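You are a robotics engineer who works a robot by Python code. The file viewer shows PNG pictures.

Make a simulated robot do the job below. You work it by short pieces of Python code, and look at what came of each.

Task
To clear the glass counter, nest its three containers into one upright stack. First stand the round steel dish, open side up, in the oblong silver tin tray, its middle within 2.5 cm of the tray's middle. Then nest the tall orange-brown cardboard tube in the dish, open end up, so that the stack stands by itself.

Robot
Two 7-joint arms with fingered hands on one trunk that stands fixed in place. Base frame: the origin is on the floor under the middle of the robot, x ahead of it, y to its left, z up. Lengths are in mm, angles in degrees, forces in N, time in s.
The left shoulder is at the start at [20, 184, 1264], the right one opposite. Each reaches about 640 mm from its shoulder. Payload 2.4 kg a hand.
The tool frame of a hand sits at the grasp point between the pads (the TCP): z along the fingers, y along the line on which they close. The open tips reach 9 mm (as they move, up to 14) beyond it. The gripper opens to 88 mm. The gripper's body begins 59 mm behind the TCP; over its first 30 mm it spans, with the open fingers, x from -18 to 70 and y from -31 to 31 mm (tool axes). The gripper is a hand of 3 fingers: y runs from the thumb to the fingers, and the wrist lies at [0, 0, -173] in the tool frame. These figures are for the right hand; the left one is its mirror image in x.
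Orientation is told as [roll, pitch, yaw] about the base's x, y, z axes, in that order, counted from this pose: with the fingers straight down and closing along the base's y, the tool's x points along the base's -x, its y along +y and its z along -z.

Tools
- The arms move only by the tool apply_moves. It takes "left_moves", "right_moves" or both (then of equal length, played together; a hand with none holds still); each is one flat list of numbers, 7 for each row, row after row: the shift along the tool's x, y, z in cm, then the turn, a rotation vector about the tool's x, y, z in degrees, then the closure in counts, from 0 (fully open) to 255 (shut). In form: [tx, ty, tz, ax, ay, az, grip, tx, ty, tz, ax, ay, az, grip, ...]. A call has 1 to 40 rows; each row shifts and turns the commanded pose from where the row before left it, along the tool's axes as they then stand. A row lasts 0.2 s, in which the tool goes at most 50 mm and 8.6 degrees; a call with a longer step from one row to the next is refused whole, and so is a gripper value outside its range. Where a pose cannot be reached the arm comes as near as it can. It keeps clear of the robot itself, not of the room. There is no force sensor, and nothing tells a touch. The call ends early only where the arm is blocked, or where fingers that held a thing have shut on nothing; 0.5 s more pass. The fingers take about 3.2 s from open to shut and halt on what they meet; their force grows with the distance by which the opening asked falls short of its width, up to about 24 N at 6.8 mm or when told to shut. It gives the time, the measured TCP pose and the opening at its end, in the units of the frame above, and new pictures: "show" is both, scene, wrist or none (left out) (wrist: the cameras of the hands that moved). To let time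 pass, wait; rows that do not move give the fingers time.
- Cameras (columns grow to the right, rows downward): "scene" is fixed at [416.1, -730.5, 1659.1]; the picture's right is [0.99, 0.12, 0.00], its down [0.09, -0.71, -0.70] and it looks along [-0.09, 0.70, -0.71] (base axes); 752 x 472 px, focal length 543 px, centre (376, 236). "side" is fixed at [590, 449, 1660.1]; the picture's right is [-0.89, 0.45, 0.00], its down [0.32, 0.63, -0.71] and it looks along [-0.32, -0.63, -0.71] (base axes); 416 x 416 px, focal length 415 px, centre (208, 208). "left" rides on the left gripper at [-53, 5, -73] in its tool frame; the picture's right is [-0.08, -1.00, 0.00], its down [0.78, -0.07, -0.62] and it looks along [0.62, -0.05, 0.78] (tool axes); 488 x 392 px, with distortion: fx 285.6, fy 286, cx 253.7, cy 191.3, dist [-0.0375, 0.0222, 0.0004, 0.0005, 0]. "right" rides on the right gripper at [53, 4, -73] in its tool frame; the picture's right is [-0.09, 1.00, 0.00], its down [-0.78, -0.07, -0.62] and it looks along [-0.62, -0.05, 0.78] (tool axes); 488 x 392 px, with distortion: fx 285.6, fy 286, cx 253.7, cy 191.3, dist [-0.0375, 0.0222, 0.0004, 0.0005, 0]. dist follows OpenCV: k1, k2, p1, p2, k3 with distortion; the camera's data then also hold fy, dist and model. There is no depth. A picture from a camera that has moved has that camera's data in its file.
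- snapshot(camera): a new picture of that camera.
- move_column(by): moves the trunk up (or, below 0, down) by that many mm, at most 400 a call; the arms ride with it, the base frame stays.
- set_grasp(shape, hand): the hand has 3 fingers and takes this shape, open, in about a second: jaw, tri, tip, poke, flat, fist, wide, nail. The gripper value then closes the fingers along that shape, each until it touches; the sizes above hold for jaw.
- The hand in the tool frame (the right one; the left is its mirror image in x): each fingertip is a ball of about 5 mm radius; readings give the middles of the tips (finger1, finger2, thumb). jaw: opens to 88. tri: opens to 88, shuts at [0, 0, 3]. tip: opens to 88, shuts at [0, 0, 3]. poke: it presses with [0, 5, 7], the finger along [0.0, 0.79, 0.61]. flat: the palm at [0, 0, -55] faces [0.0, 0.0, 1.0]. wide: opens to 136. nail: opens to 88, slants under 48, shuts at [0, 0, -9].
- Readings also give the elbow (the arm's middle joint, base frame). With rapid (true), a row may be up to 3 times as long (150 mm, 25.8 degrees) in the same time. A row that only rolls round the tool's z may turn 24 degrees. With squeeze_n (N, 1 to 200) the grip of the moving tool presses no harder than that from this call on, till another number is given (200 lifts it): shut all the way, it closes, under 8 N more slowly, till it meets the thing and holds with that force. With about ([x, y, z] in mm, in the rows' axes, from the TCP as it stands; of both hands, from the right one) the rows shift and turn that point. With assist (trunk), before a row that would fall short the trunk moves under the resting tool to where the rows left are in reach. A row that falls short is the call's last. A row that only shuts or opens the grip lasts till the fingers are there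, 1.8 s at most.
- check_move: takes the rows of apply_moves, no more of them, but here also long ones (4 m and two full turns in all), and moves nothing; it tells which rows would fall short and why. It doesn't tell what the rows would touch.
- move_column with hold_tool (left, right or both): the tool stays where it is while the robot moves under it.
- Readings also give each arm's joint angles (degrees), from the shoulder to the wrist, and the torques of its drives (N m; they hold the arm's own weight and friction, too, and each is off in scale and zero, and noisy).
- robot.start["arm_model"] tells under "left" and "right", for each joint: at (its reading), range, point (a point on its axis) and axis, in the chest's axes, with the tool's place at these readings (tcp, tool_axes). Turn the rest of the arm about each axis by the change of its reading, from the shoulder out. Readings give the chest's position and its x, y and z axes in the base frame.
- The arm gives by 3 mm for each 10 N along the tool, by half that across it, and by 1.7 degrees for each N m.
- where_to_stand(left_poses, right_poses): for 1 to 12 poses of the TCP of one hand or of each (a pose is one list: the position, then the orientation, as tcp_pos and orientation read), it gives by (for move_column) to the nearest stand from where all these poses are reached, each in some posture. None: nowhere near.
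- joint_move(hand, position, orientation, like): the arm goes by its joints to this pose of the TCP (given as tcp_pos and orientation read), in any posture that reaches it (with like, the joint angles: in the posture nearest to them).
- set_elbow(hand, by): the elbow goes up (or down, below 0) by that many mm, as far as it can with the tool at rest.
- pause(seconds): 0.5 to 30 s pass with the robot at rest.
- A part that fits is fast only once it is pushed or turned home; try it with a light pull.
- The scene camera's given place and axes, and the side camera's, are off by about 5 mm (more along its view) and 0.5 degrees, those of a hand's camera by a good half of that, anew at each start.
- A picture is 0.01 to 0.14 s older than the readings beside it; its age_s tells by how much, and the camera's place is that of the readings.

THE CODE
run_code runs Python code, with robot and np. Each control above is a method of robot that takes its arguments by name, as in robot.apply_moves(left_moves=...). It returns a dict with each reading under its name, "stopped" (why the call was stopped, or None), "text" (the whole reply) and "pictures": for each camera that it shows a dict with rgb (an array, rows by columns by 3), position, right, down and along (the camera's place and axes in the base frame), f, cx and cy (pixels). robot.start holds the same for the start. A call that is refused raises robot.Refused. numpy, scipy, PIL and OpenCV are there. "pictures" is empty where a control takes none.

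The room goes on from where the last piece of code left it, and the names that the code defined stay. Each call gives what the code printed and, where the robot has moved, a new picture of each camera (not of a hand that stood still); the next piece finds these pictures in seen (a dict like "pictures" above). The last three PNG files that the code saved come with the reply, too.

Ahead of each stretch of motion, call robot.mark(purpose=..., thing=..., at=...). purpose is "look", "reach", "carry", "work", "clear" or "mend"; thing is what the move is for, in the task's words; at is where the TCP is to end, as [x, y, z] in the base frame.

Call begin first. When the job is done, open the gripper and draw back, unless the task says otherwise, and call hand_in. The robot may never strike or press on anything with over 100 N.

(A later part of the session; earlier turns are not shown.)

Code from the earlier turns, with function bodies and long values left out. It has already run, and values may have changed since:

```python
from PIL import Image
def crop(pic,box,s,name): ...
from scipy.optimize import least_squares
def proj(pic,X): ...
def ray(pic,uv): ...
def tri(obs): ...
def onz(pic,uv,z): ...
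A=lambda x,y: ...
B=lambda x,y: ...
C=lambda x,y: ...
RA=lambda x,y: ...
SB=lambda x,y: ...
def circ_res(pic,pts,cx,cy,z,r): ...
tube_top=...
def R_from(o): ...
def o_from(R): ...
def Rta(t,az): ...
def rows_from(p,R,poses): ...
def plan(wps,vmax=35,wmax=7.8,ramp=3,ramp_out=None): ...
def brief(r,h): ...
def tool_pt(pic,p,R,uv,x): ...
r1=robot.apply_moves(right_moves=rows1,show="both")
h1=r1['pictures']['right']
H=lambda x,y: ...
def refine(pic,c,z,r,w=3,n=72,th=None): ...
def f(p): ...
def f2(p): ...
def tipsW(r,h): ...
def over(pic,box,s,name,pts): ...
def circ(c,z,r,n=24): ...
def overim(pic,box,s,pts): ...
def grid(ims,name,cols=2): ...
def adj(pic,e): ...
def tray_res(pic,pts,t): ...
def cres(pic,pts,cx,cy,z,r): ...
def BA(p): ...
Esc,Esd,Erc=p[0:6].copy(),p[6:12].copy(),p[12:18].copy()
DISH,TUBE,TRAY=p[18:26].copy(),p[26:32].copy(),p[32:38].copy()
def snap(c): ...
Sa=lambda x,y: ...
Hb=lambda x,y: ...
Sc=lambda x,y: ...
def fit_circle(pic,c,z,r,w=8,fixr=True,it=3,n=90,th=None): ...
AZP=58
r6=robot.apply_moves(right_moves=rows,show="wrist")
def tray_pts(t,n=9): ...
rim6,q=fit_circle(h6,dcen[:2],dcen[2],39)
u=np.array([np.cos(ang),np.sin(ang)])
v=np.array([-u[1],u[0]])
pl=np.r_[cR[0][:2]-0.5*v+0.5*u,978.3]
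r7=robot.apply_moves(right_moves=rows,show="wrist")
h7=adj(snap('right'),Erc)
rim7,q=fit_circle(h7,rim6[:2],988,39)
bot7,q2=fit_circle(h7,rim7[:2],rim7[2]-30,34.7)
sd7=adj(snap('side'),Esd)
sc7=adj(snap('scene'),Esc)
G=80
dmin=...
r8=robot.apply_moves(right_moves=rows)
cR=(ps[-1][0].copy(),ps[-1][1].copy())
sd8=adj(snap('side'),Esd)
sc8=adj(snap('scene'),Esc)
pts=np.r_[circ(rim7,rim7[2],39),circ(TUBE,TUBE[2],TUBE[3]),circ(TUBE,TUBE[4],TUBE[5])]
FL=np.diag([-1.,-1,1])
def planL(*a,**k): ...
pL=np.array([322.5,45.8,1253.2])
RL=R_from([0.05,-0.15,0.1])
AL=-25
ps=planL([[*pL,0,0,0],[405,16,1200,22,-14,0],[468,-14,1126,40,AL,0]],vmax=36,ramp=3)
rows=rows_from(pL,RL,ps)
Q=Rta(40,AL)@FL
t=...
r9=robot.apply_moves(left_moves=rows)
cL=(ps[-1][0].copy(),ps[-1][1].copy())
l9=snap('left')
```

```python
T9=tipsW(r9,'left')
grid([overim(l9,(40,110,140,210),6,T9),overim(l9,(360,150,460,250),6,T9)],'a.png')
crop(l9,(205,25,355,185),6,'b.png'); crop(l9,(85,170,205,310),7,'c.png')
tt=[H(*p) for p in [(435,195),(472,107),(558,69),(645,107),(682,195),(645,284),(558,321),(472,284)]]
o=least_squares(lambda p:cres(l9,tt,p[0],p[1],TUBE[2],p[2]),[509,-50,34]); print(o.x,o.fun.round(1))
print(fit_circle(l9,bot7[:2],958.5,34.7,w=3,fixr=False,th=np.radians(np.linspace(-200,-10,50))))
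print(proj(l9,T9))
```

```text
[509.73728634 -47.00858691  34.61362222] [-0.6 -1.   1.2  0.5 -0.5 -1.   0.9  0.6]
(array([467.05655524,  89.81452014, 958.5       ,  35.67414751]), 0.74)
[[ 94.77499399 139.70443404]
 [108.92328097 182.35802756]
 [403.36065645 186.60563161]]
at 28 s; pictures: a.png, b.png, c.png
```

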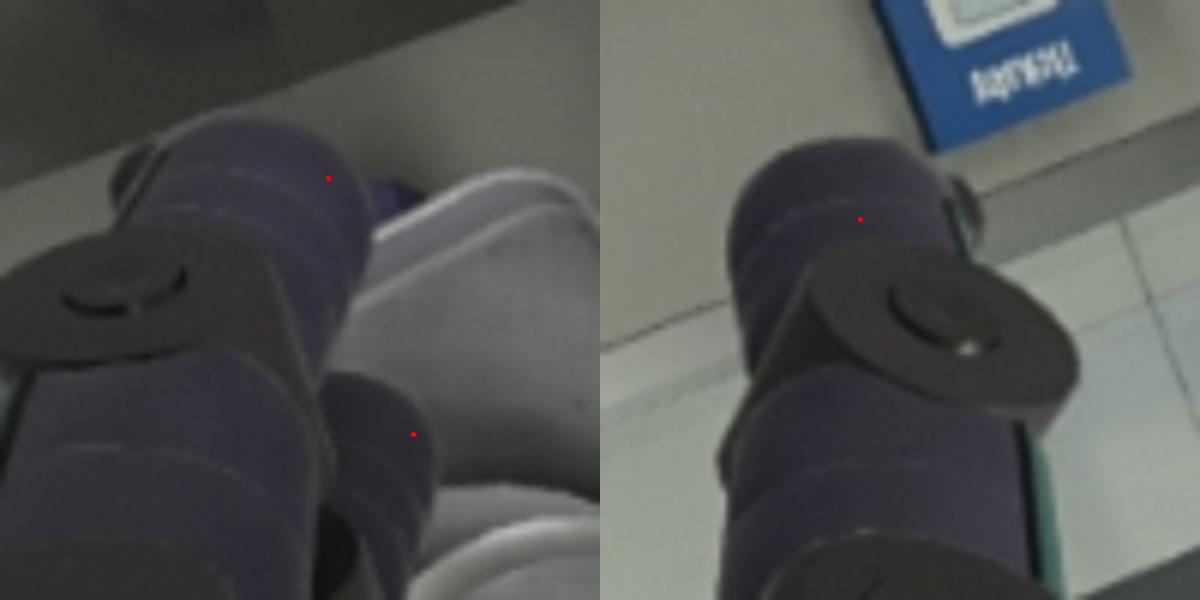

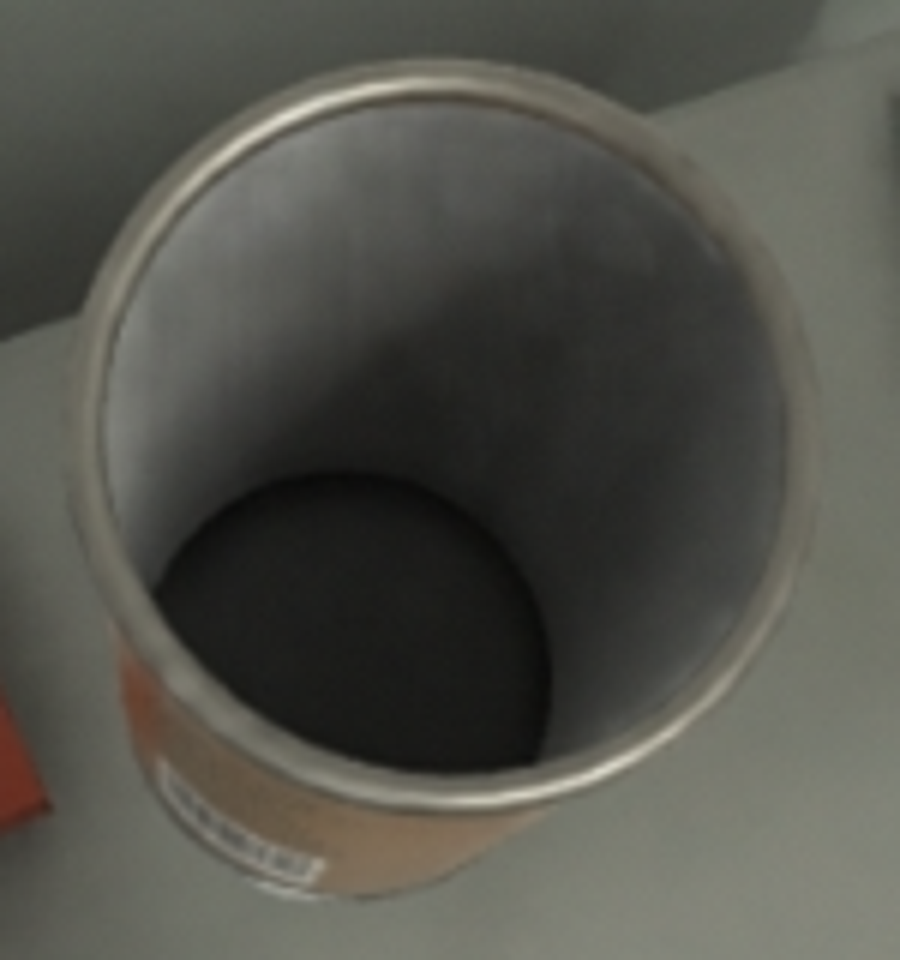

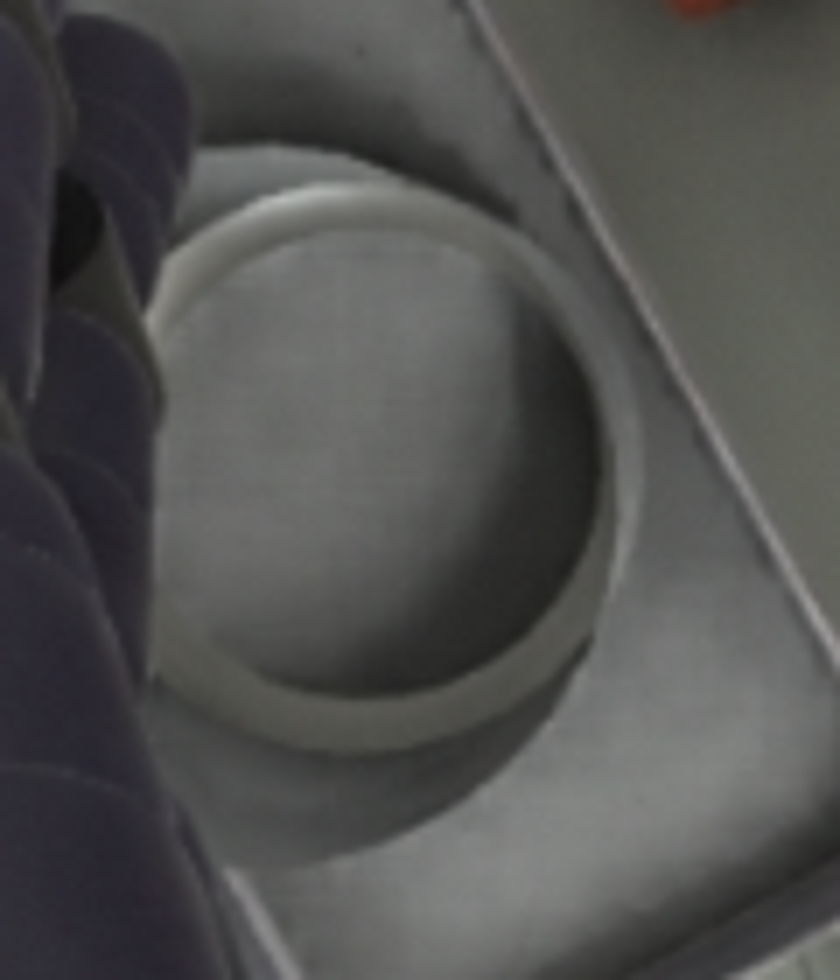

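```python
h1a=adj(h1,Erc); p1=np.array(r1['right_tcp_pos']); R1=R_from(r1['right_orientation'])
featR=[((192,398),8),((184,507),9),((873,309),16),((903,423),17),((835,289),8),((809,370),-8),((224,376),0)]
featL=[(834,405),(842,523),(122,314),(88,436),(162,295),(195,376),(799,380)]
Ft=np.array([tool_pt(h1a,p1,R1,H(*uv),x) for uv,x in featR])*[-1,1,1]; print(Ft.round(1))
p9=np.array(r9['left_tcp_pos']); R9=R_from(r9['left_orientation']); FW=p9+Ft@R9.T
Bb=lambda x,y:(205+x/6,25+y/6); Cc=lambda x,y:(85+x/7,170+y/7)
tt=[Bb(*p) for p in [(66,430),(105,262),(200,140),(430,57),(600,92),(700,160),(822,440),(785,610),(680,745),(470,815),(300,785),(150,675)]]
tb=[Bb(*p) for p in [(140,775),(200,850),(330,900),(420,883)]]
ti=[Bb(*p) for p in [(160,595),(230,505),(345,470),(470,515),(540,610),(552,690),(540,755)]]
dr=[Cc(*p) for p in [(200,148),(270,143),(350,157),(440,193),(520,235),(643,450),(590,645),(540,740),(430,828),(300,865)]]
dr=[dr[i] for i in (0,1,2,6,7,8,9)]
di=[Cc(*p) for p in [(170,255),(250,203),(340,183),(160,680),(250,733),(350,753),(470,730),(550,680)]]
sdD=lambda x,y:(90+x/6,230+y/6); scD=lambda x,y:(400+x/8,150+y/8)
dr_sd=[sdD(*p) for p in [(394,570),(430,488),(530,444),(620,478),(660,555),(625,643),(520,689),(430,655)]]
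dr_sc=[scD(*p) for p in [(280,230),(330,160),(430,135),(540,160),(610,250),(470,350),(350,318)]]
def BA2(p):
    e=p[:6]; c=adj(l9,e); d=adj(l9,e+p[6:12]); U=p[12:17]; D=p[17:22]
    r=list(((proj(c,FW)-np.array(featL)/2)/1.5).ravel())
    r+=[v/.5 for v in cres(d,tt,*U[:4])+cres(d,tb,U[0],U[1],955,U[3]-.3)+cres(d,ti,U[0],U[1],957,U[4])+cres(d,dr,*D[:4])+cres(d,di,D[0],D[1],D[2]-30,D[4])]
    r+=[v/.7 for v in cres(sd8,dr_sd,*D[:4])+cres(sc8,dr_sc,*D[:4])+cres(sc8,tube_top[0][1],*U[:4])+cres(sd8,tube_top[1][1],*U[:4])]
    r+=list(e/[2.5,2.5,3,.3,.3,.3])+list(p[6:12]/[.8,.8,.8,.15,.15,.15])
    return np.array(r)
o=least_squares(BA2,np.r_[np.zeros(12),509,-50,1061,34.5,32,467,87,988,39,35]); p=o.x
print(p[:6].round(2),p[6:12].round(2),p[12:17].round(1),p[17:].round(1),o.fun.std()); print(o.fun[:14].round(1))
Elc=p[:6].copy(); U9=p[12:17].copy(); D9=p[17:].copy()
```

```text
[[ -8.  -45.6 -12.3]
 [ -9.  -36.9 -32.9]
 [-16.   42.7 -14.7]
 [-17.   35.  -35. ]
 [ -8.   48.5   3.6]
 [  8.   48.6   4.2]
 [ -0.  -50.6   3.6]]
[ 3.42 -2.48  1.99 -0.31 -0.08  0.04] [-0.11  0.05 -0.25 -0.12 -0.06  0.09] [ 509.2  -49.8 1060.7   34.8   31. ] [466.7  86.7 988.6  39.8  35.6] 0.6972348505002011
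[-0.5 -0.4  0.5 -0.7  0.3  0.5 -0.7  1.   1.4 -0.8  0.  -0.2 -0.4 -0.3]
at 28 s; pictures: none, as the robot has not moved
```

```python
aL=np.array([np.cos(np.radians(AL)),np.sin(np.radians(AL))])
gt=np.r_[U9[:2]+1.0*aL-[0.3,0.5],1047]
ps=planL([[*cL[0],40,AL,0],[496,-39,1104,40,AL,0],[gt[0]-1,gt[1]+.5,1079,40,AL,0]],vmax=20,ramp=2,ramp_out=2)
r10=robot.apply_moves(left_moves=rows_from(*cL,ps),show="wrist"); cL=(ps[-1][0].copy(),ps[-1][1].copy())
brief(r10,'left'); print(cL[0])
l10=adj(r10['pictures']['left'],Elc)
f10,q=fit_circle(l10,U9[:2],U9[2],34.8,w=5,fixr=False); print(f10,q)
over(l10,(0,0,488,392),2,'a.png',np.r_[circ(U9,U9[2],34.8),circ(U9,957,31)])
```

```text
stopped None
time_s 29.7
left_tcp_pos [509.9, -49.8, 1078.8]
left_orientation [-0.2, -40.2, -24.7]
left_grip_width 87.9
left_fingertips [[-8.5, 49.1, 3.1], [7.7, 48.7, 3.5], [0.8, -50.0, 3.0]]
left_joint angles [96.9, -3.8, 58.5, 54.1, 86.5, 35.7, -44.7]
left_elbow [253.5, 145.1, 1282.1]
chest position [0.5, 0.9, 1262.6]
[ 508.77872299  -50.26327126 1079.        ]
[ 509.06218365  -50.82356625 1060.72624101   34.57497382] 0.6
at 30 s; pictures: scene, left, side, a.png
```

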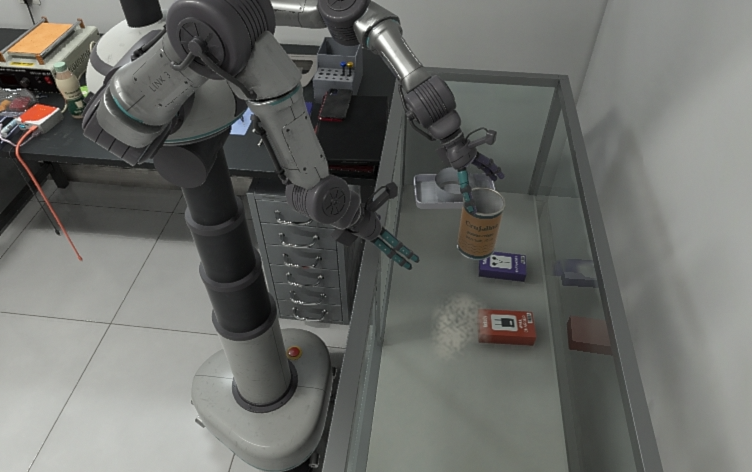

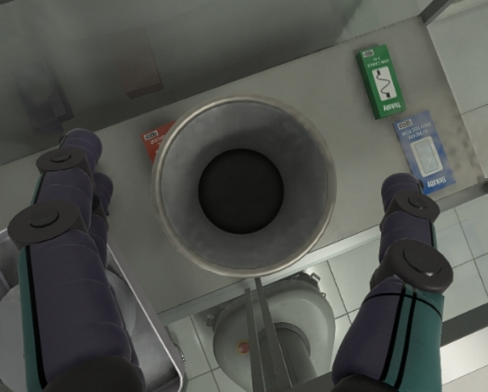

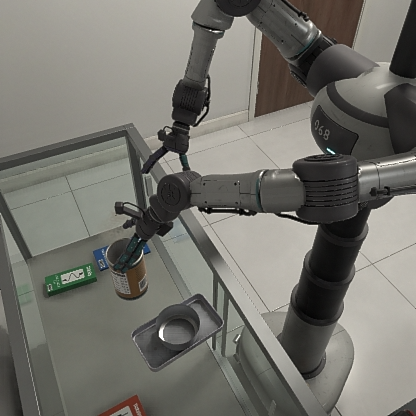

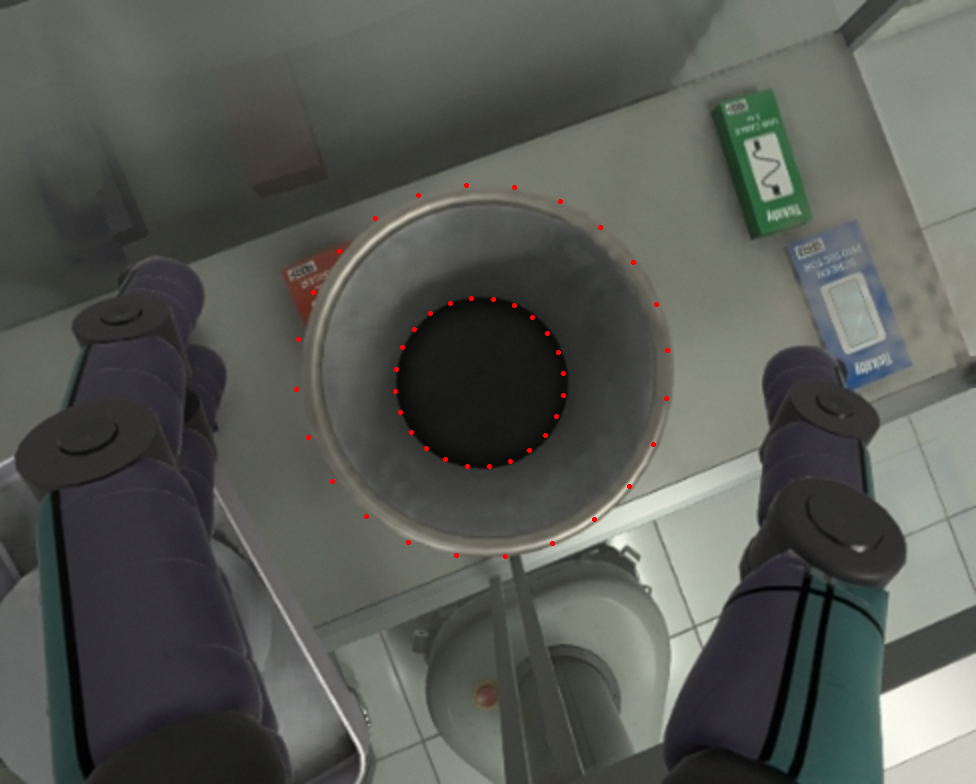

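```python
gt=np.r_[cL[0][:2]+[0.3,-0.9],1046.5]
ps=planL([[*cL[0],40,AL,0],[*gt,40,AL,0]],vmax=11,ramp=2,ramp_out=2.5)
r11=robot.apply_moves(left_moves=rows_from(*cL,ps),show="wrist"); cL=(ps[-1][0].copy(),ps[-1][1].copy())
brief(r11,'left'); print(cL[0])
l11=adj(r11['pictures']['left'],Elc)
f11,q=fit_circle(l11,f10[:2],957,31,w=5,fixr=False); print(f11,q)
over(l11,(0,0,488,392),2,'a.png',np.r_[circ(f10,U9[2],34.6),circ(f11,957,31)])
if q>0.7 and np.linalg.norm(f11[:2]-f10[:2])<2.5:
    r12=robot.apply_moves(left_moves=[0,0,0,0,0,0,255],squeeze_n=8,show="wrist")
    brief(r12,'left'); print(tipsW(r12,'left').round(1))
    l12=adj(r12['pictures']['left'],Elc)
    over(l12,(0,0,488,392),2,'b.png',np.r_[circ(f10,U9[2],34.6),circ(f11,957,31)])
    grid([overim(adj(snap('side'),Esd),(85,205,175,305),7,pts),overim(adj(snap('scene'),Esc),(435,165,525,265),7,pts)],'c.png')
```

```text
stopped None
time_s 30.9
left_tcp_pos [509.5, -50.5, 1045.9]
left_orientation [-0.2, -40.2, -24.6]
left_grip_width 87.9
left_fingertips [[-8.5, 49.1, 3.1], [7.7, 48.7, 3.5], [0.8, -50.0, 3.0]]
left_joint angles [91.7, -5.7, 56.7, 49.6, 84.5, 32.5, -44.5]
left_elbow [256.9, 138.9, 1255.7]
chest position [0.5, 0.9, 1262.6]
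[ 509.07872299  -51.16327126 1046.5       ]
[509.28095717 -50.10371209 957.          31.50418873] 1.0
stopped None
time_s 32.9
left_tcp_pos [509.5, -50.5, 1046.3]
left_orientation [-0.2, -40.2, -24.6]
left_grip_width 61.6
left_fingertips [[-8.1, 34.9, 3.7], [7.9, 35.6, 4.3], [0.2, -36.8, 2.7]]
left_joint angles [91.7, -5.7, 56.7, 49.7, 84.5, 32.5, -44.5]
left_elbow [256.9, 138.9, 1255.7]
chest position [0.5, 0.9, 1262.6]
[[ 531.9  -22.4 1048.6]
 [ 521.4  -16.8 1037.8]
 [ 495.5  -84.6 1044.2]]
at 33 s; pictures: scene, left, side, a.png, b.png, c.png
```

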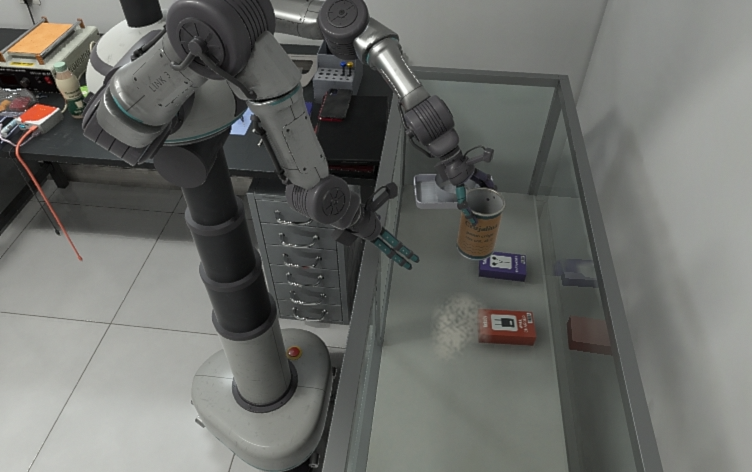

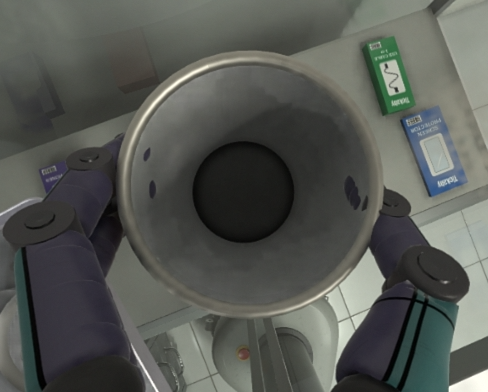

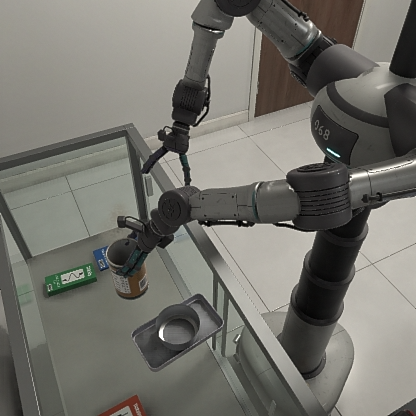

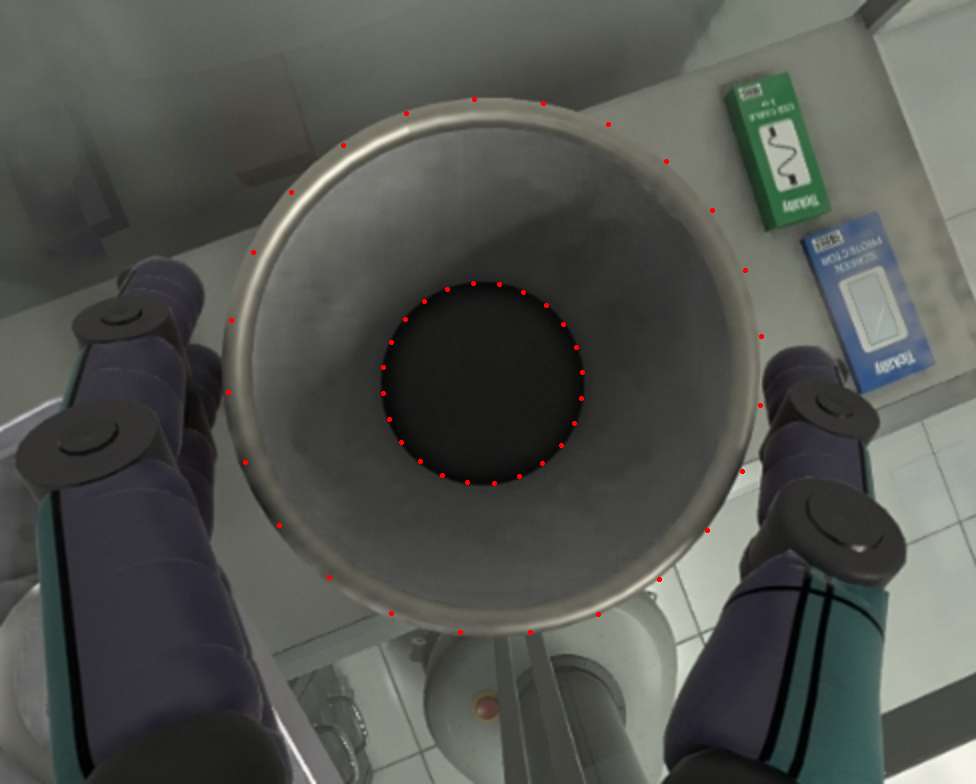

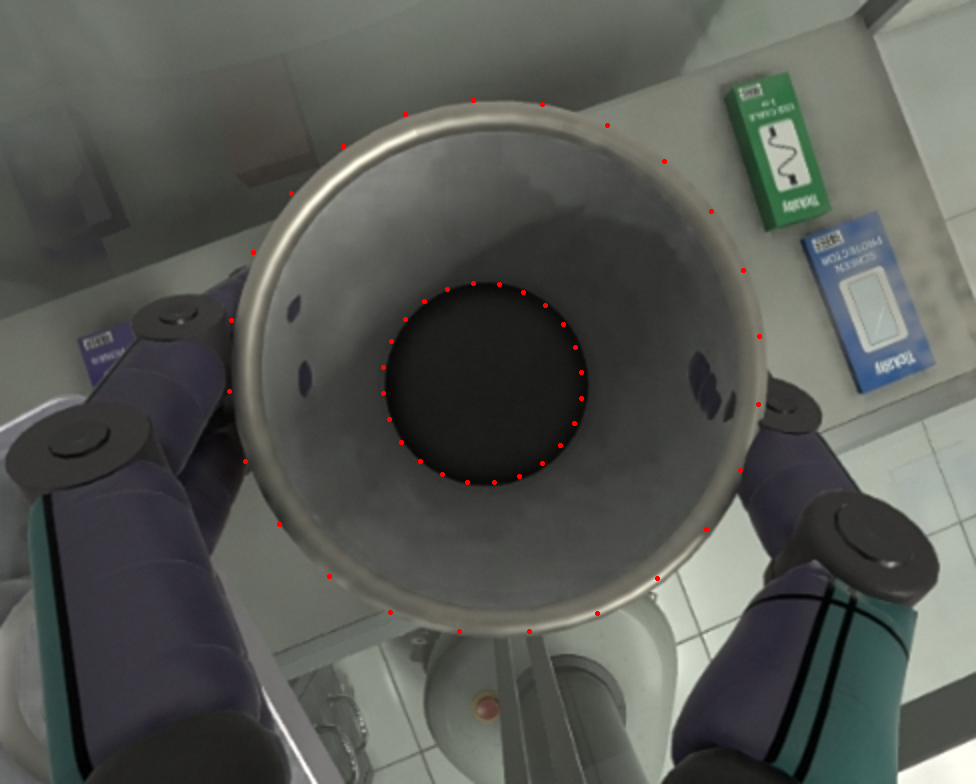

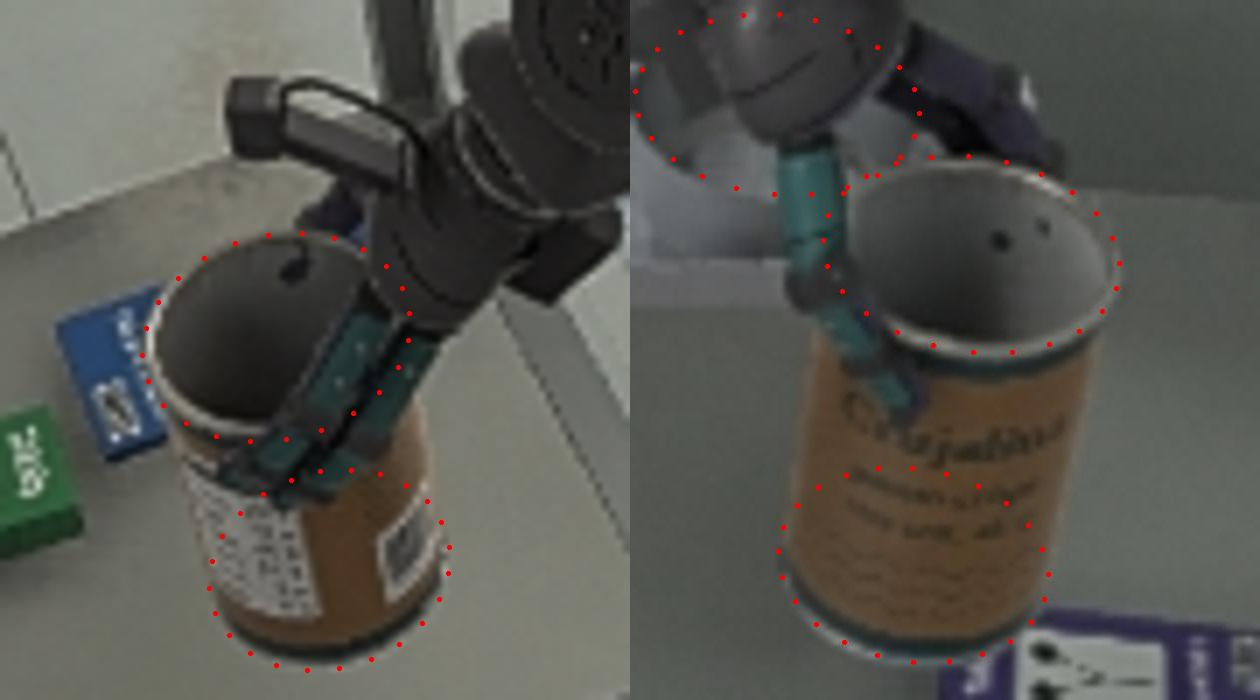

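```python
f12,q=fit_circle(l12,f11[:2],957,31.5,w=4,fixr=False); print(f12,q)
tq=np.r_[D9[:2]+cL[0][:2]-f12[:2],1090]
ps=planL([[*cL[0],40,AL,255],[508.3,-48.5,1076,40,AL,255],[497,-10,1102,40,AL,255],[474,64,1101,40,AL,255],[*tq,40,AL,255]],vmax=22,ramp=3,ramp_out=4)
rows=rows_from(*cL,ps); t=robot.check_move(left_moves=rows)['text']; print(len(ps),t); assert 'every row' in t
robot.mark(purpose="carry",thing="tall orange-brown cardboard tube",at=[float(tq[0]),float(tq[1]),1049.])
r13=robot.apply_moves(left_moves=rows); cL=(ps[-1][0].copy(),ps[-1][1].copy())
brief(r13,'left'); print(cL[0])
l13=adj(snap('left'),Elc); sd13=adj(snap('side'),Esd); sc13=adj(snap('scene'),Esc)
dz=r13['left_tcp_pos'][2]-r12['left_tcp_pos'][2]
f13,q=fit_circle(l13,D9[:2],957+dz,31.5,w=8,fixr=False); print(f13,q)
pts13=np.r_[circ(D9,D9[2],D9[3]),circ(D9,954+dz,34.4)]
over(l13,(0,0,488,392),2,'a.png',np.r_[circ(f13,957+dz,31.5),tray_pts(TRAY)])
over(sd13,(120,260,240,380),8,'b.png',pts13); over(sc13,(395,100,515,220),8,'c.png',pts13)
```

```text
[508.60471238 -51.20615272 957.          31.52274155] 1.0
12 every row is in reach
left fingertips at the last pose, as now bent (base frame): [[490.0, 115.0, 1092.0], [478.0, 121.0, 1082.0], [453.0, 53.0, 1088.0]]
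stopped None
time_s 35.8
left_tcp_pos [466.7, 86.6, 1090.3]
left_orientation [-0.2, -40.2, -24.6]
left_grip_width 60.6
left_fingertips [[-8.1, 34.9, 3.7], [7.9, 35.6, 4.3], [0.2, -36.8, 2.7]]
left_joint angles [110.7, 28.1, 49.8, 94.3, 68.8, 29.9, -30.4]
left_elbow [232.2, 279.0, 1327.5]
chest position [0.5, 1.0, 1262.6]
[ 467.16303383   86.77371494 1090.        ]
[ 464.77137488   85.31692512 1001.           31.74616579] 1.0
at 36 s; pictures: scene, left, side, a.png, b.png, c.png
```

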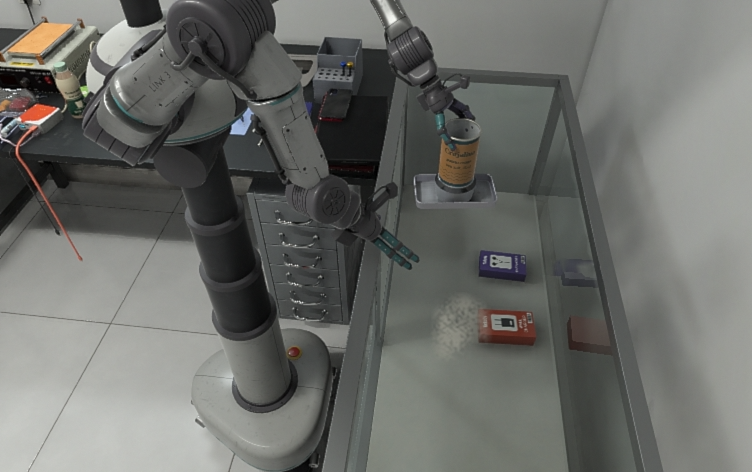

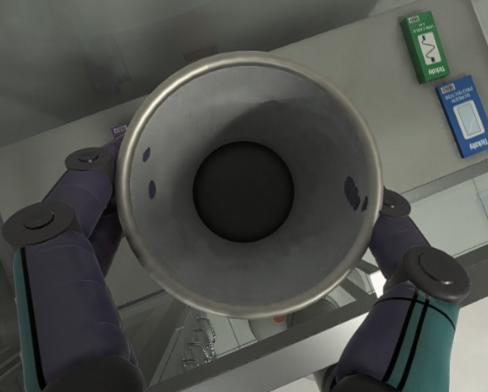

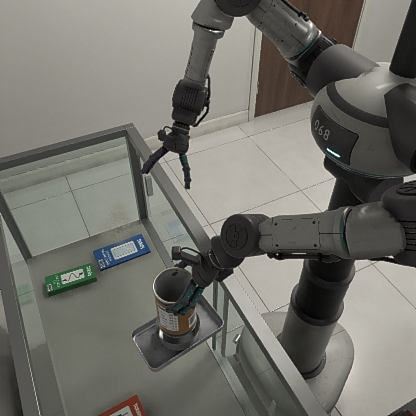

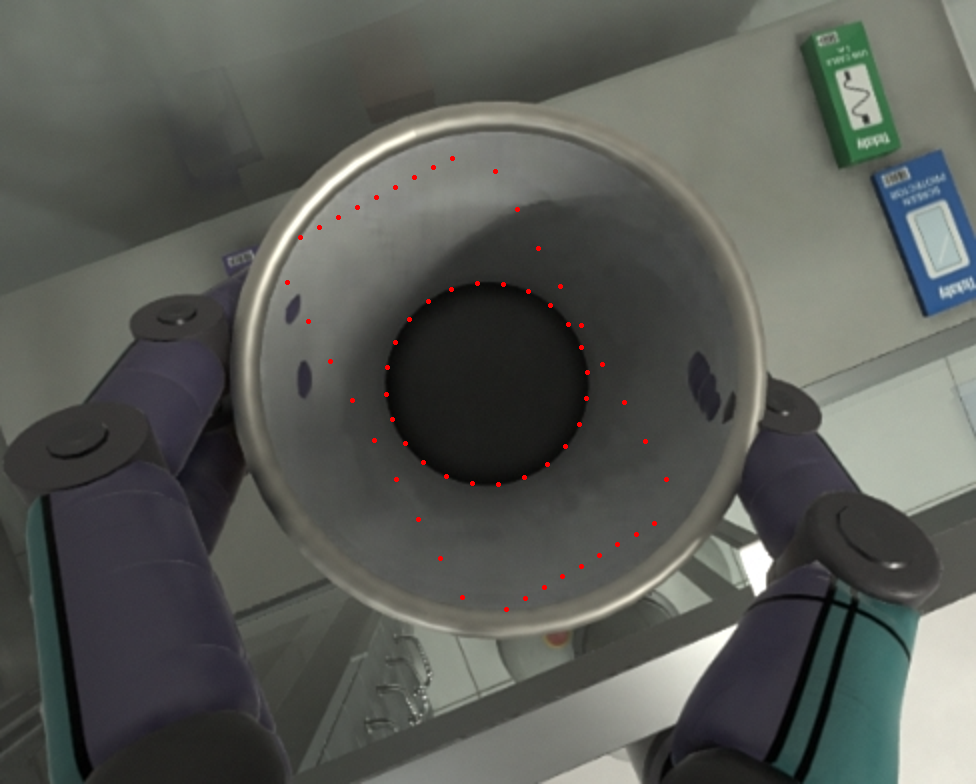

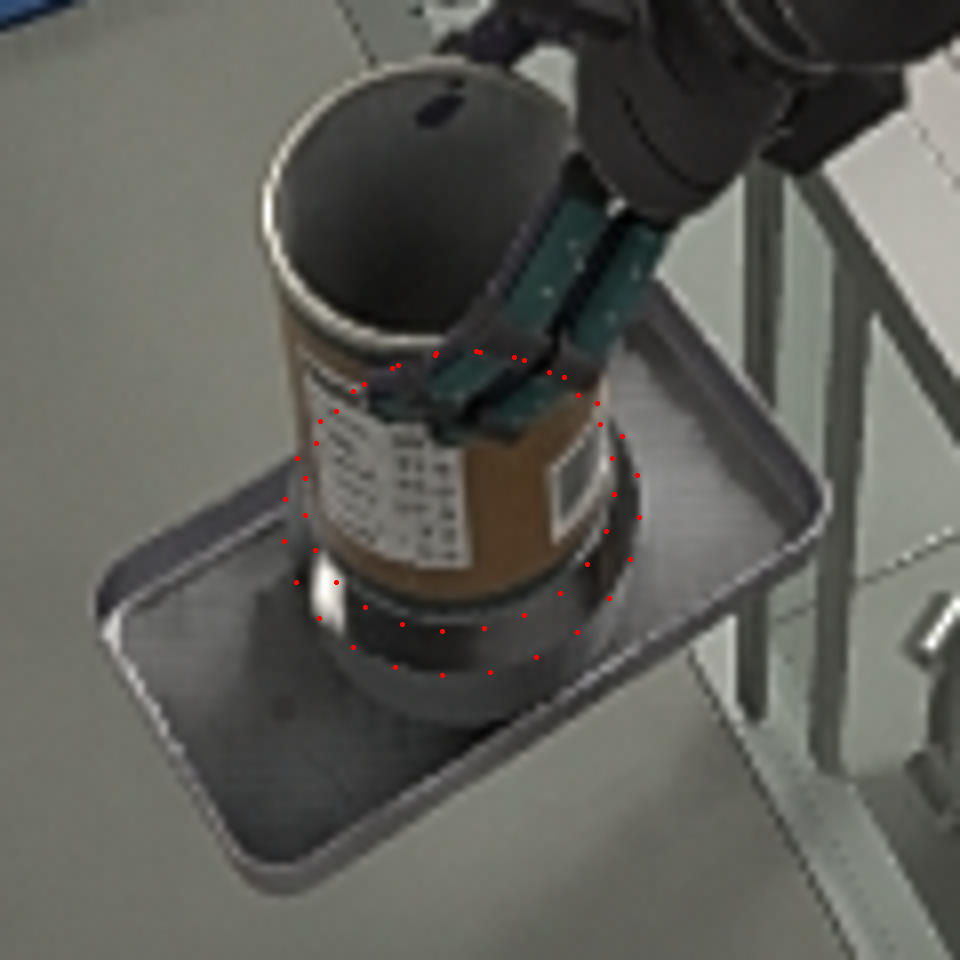

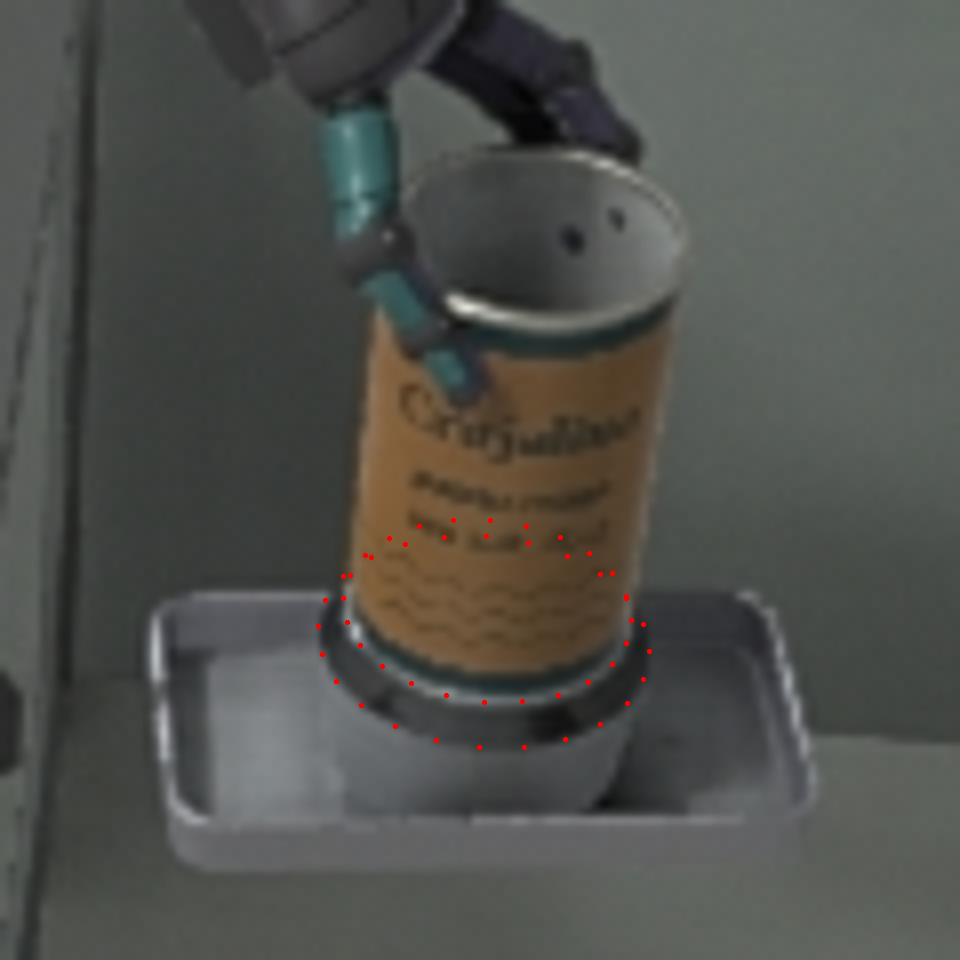

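```python
e=np.r_[cL[0][:2]+[0.7,1.0],1048.3]
ps=planL([[*cL[0],40,AL,255],[e[0],e[1],1075,40,AL,255],[*e,40,AL,255]],vmax=8,ramp=2,ramp_out=4)
r14=robot.apply_moves(left_moves=rows_from(*cL,ps)); cL=(ps[-1][0].copy(),ps[-1][1].copy())
brief(r14,'left'); print(cL[0]); print(r13['left_joint torques'],r14['left_joint torques'])
l14=adj(snap('left'),Elc); sd14=adj(snap('side'),Esd); sc14=adj(snap('scene'),Esc)
dz=r14['left_tcp_pos'][2]-r12['left_tcp_pos'][2]
f14,q=fit_circle(l14,D9[:2],957+dz,31.5,w=8,fixr=False); print(f14,q)
pts14=np.r_[circ(D9,D9[2],D9[3]),circ(D9,U9[2]+dz,34.8)]
Image.fromarray(np.hstack([l13['rgb'],l14['rgb'],np.clip(128+2*(l14['rgb'].astype(int)-l13['rgb']),0,255).astype('uint8')])).save('a.png')
over(sd14,(120,260,240,380),8,'b.png',pts14); over(sc14,(395,100,515,220),8,'c.png',pts14)
```

```text
stopped None
time_s 38.1
left_tcp_pos [468.3, 88.2, 1050.0]
left_orientation [-0.1, -40.3, -24.7]
left_grip_width 59.6
left_fingertips [[-7.5, 33.3, 2.8], [7.6, 35.3, 2.9], [0.2, -36.8, 2.7]]
left_joint angles [103.5, 27.5, 49.9, 91.6, 58.2, 28.0, -23.8]
left_elbow [239.7, 274.7, 1299.8]
chest position [0.0, 1.0, 1262.7]
[ 467.86303383   87.77371494 1048.3       ]
[7.11, -0.04, 2.51, -1.65, -0.09, -0.17, -0.06] [4.95, -0.08, 0.59, -0.55, 0.27, 0.1, -0.02]
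[467.4394405   85.85500639 960.7         33.75223122] 1.0
at 38 s; pictures: scene, left, side, a.png, b.png, c.png
```

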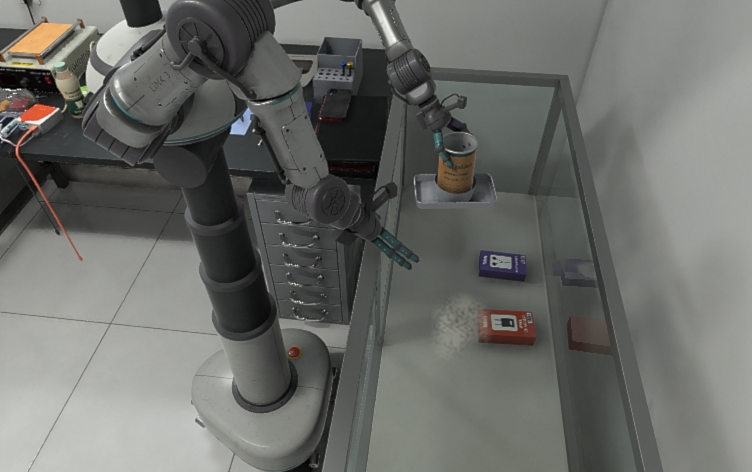

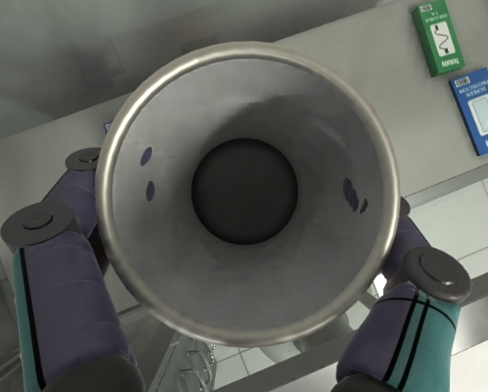

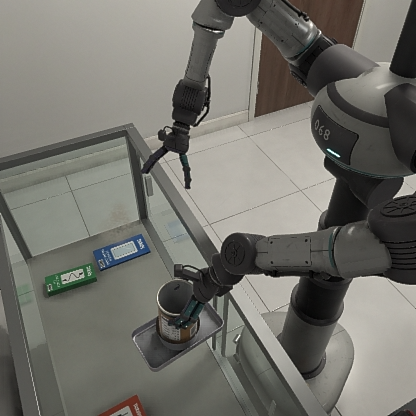

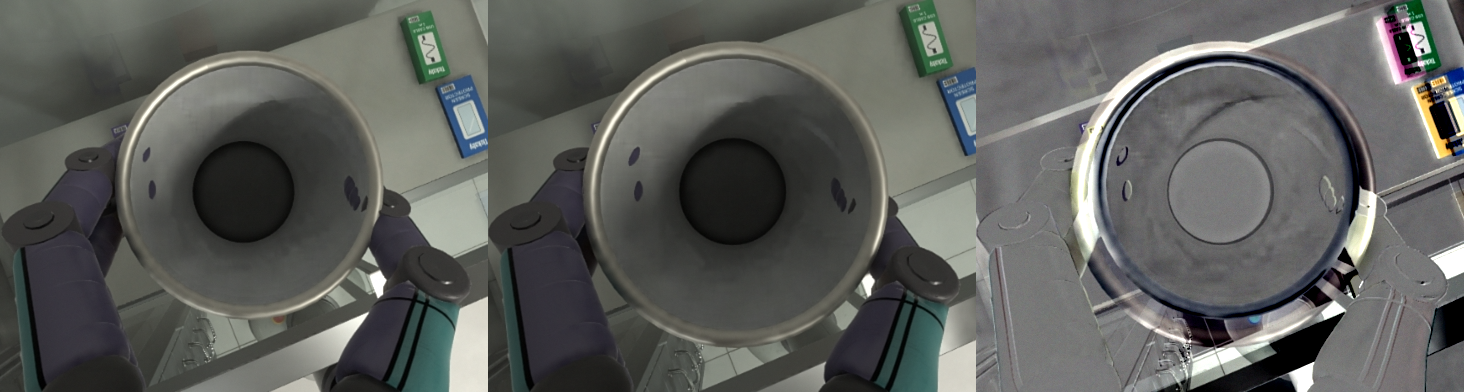

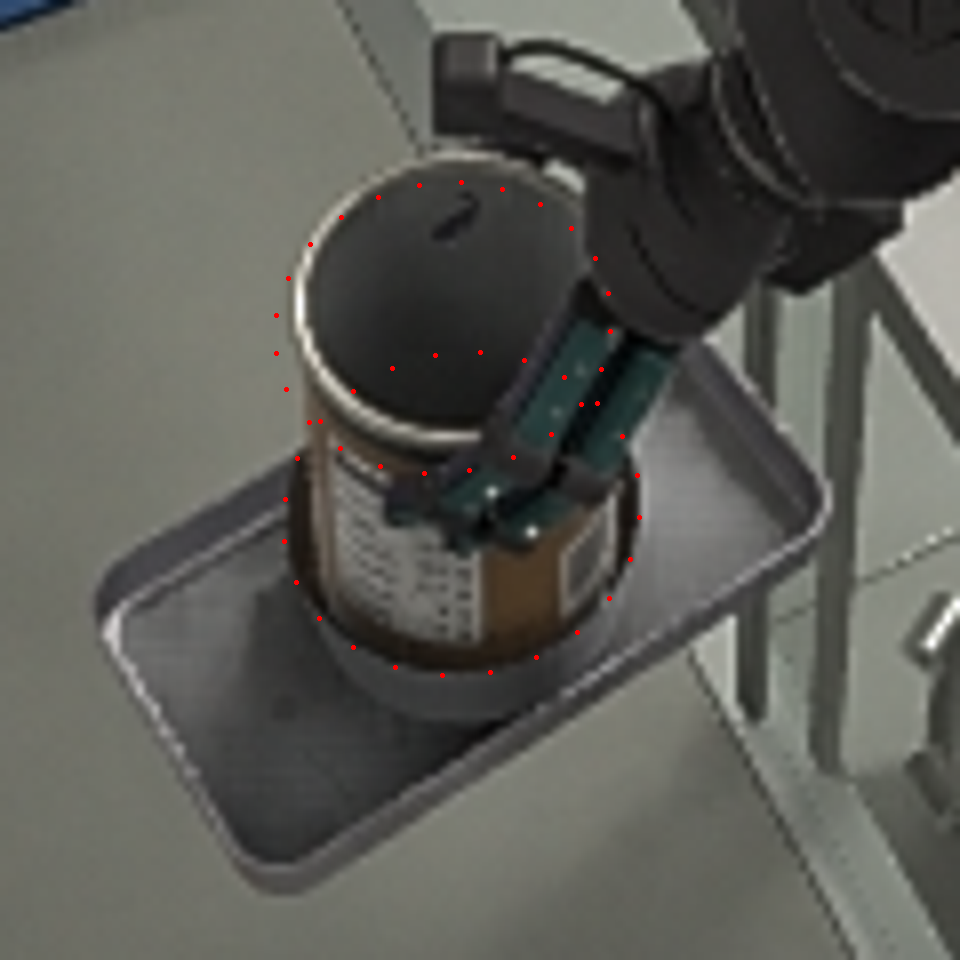

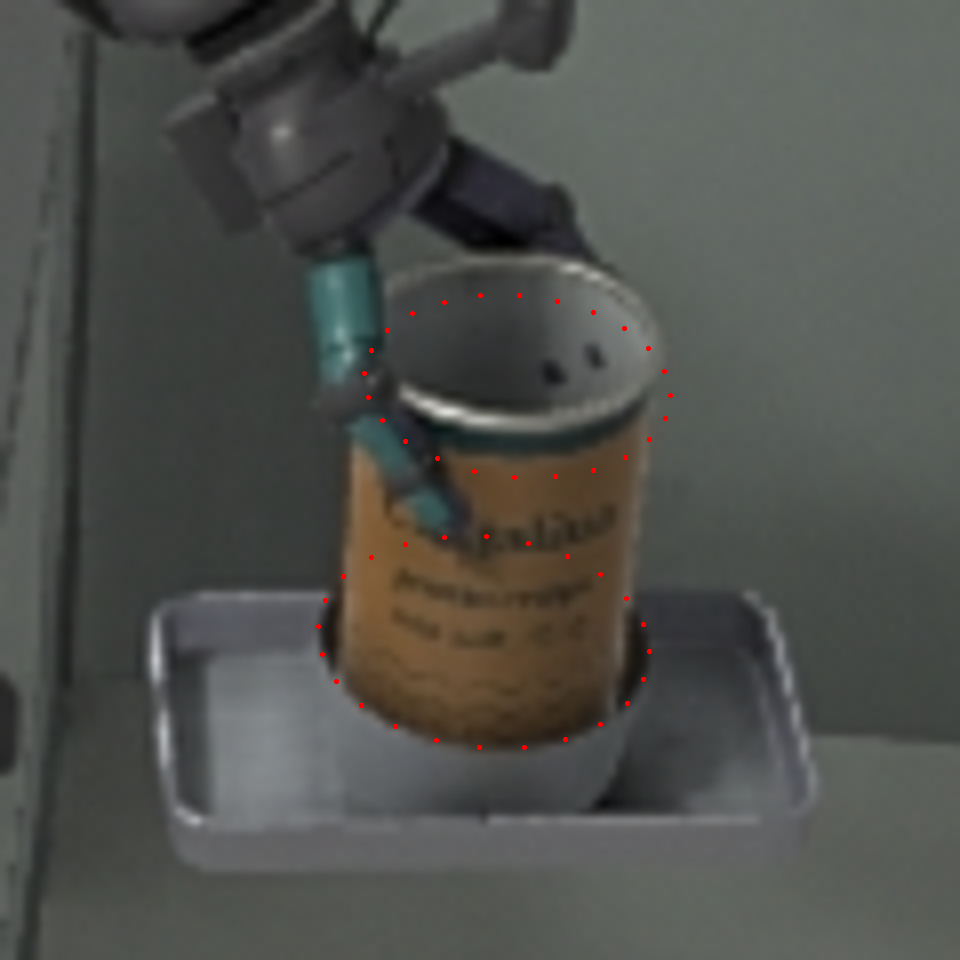

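```python
def tube_pose(pic,c,ztop):
    top,q1=fit_circle(pic,c,ztop,34.7,w=4); bot,q2=fit_circle(pic,D9[:2],ztop-103.7,31.52,w=5)
    return top,q1,bot,q2
def circ3(pic,pts,r,x0):
    o=least_squares(lambda p:cres(pic,pts,*p,r),x0); return o.x,o.fun.round(1)
x,fn=circ3(l14,[(95.5,193),(247,41),(399.5,193),(247,346)],34.7,[466,87,1073]); print(x,fn)
print(tube_pose(l14,x[:2],x[2]))
print(tube_pose(l12,[508.5,-51.3],1060.7))
print(fit_circle(sd14,x[:2],x[2],34.7,w=2,fixr=False),fit_circle(sc14,x[:2],x[2],34.7,w=2,fixr=False))
crop(l14,(60,20,440,370),3,'a.png')
P_=circ(x,x[2],34.7)
over(sd14,(140,270,215,360),11,'b.png',P_); over(sc14,(420,120,495,215),11,'c.png',P_)
```

```text
[ 465.03167062   88.27707236 1076.22928021] [-0.1  0.1 -0.1  0.1]
(array([ 464.92197143,   88.7620655 , 1076.03028189,   34.7       ]), 0.5777777777777777, array([467.24664086,  86.24527826, 972.60370241,  31.52      ]), 1.0)
(array([ 508.58757369,  -51.2559966 , 1060.82100274,   34.7       ]), 0.6444444444444445, array([467.52970348,  88.24595847, 955.90179659,  31.52      ]), 0.43333333333333335)
(array([ 461.0345547 ,   89.07569152, 1076.22928021,   32.92675771]), 0.6222222222222222) (array([ 463.17809875,   87.62832877, 1076.22928021,   34.74457548]), 0.7333333333333333)
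at 38 s; pictures: a.png, b.png, c.png
```

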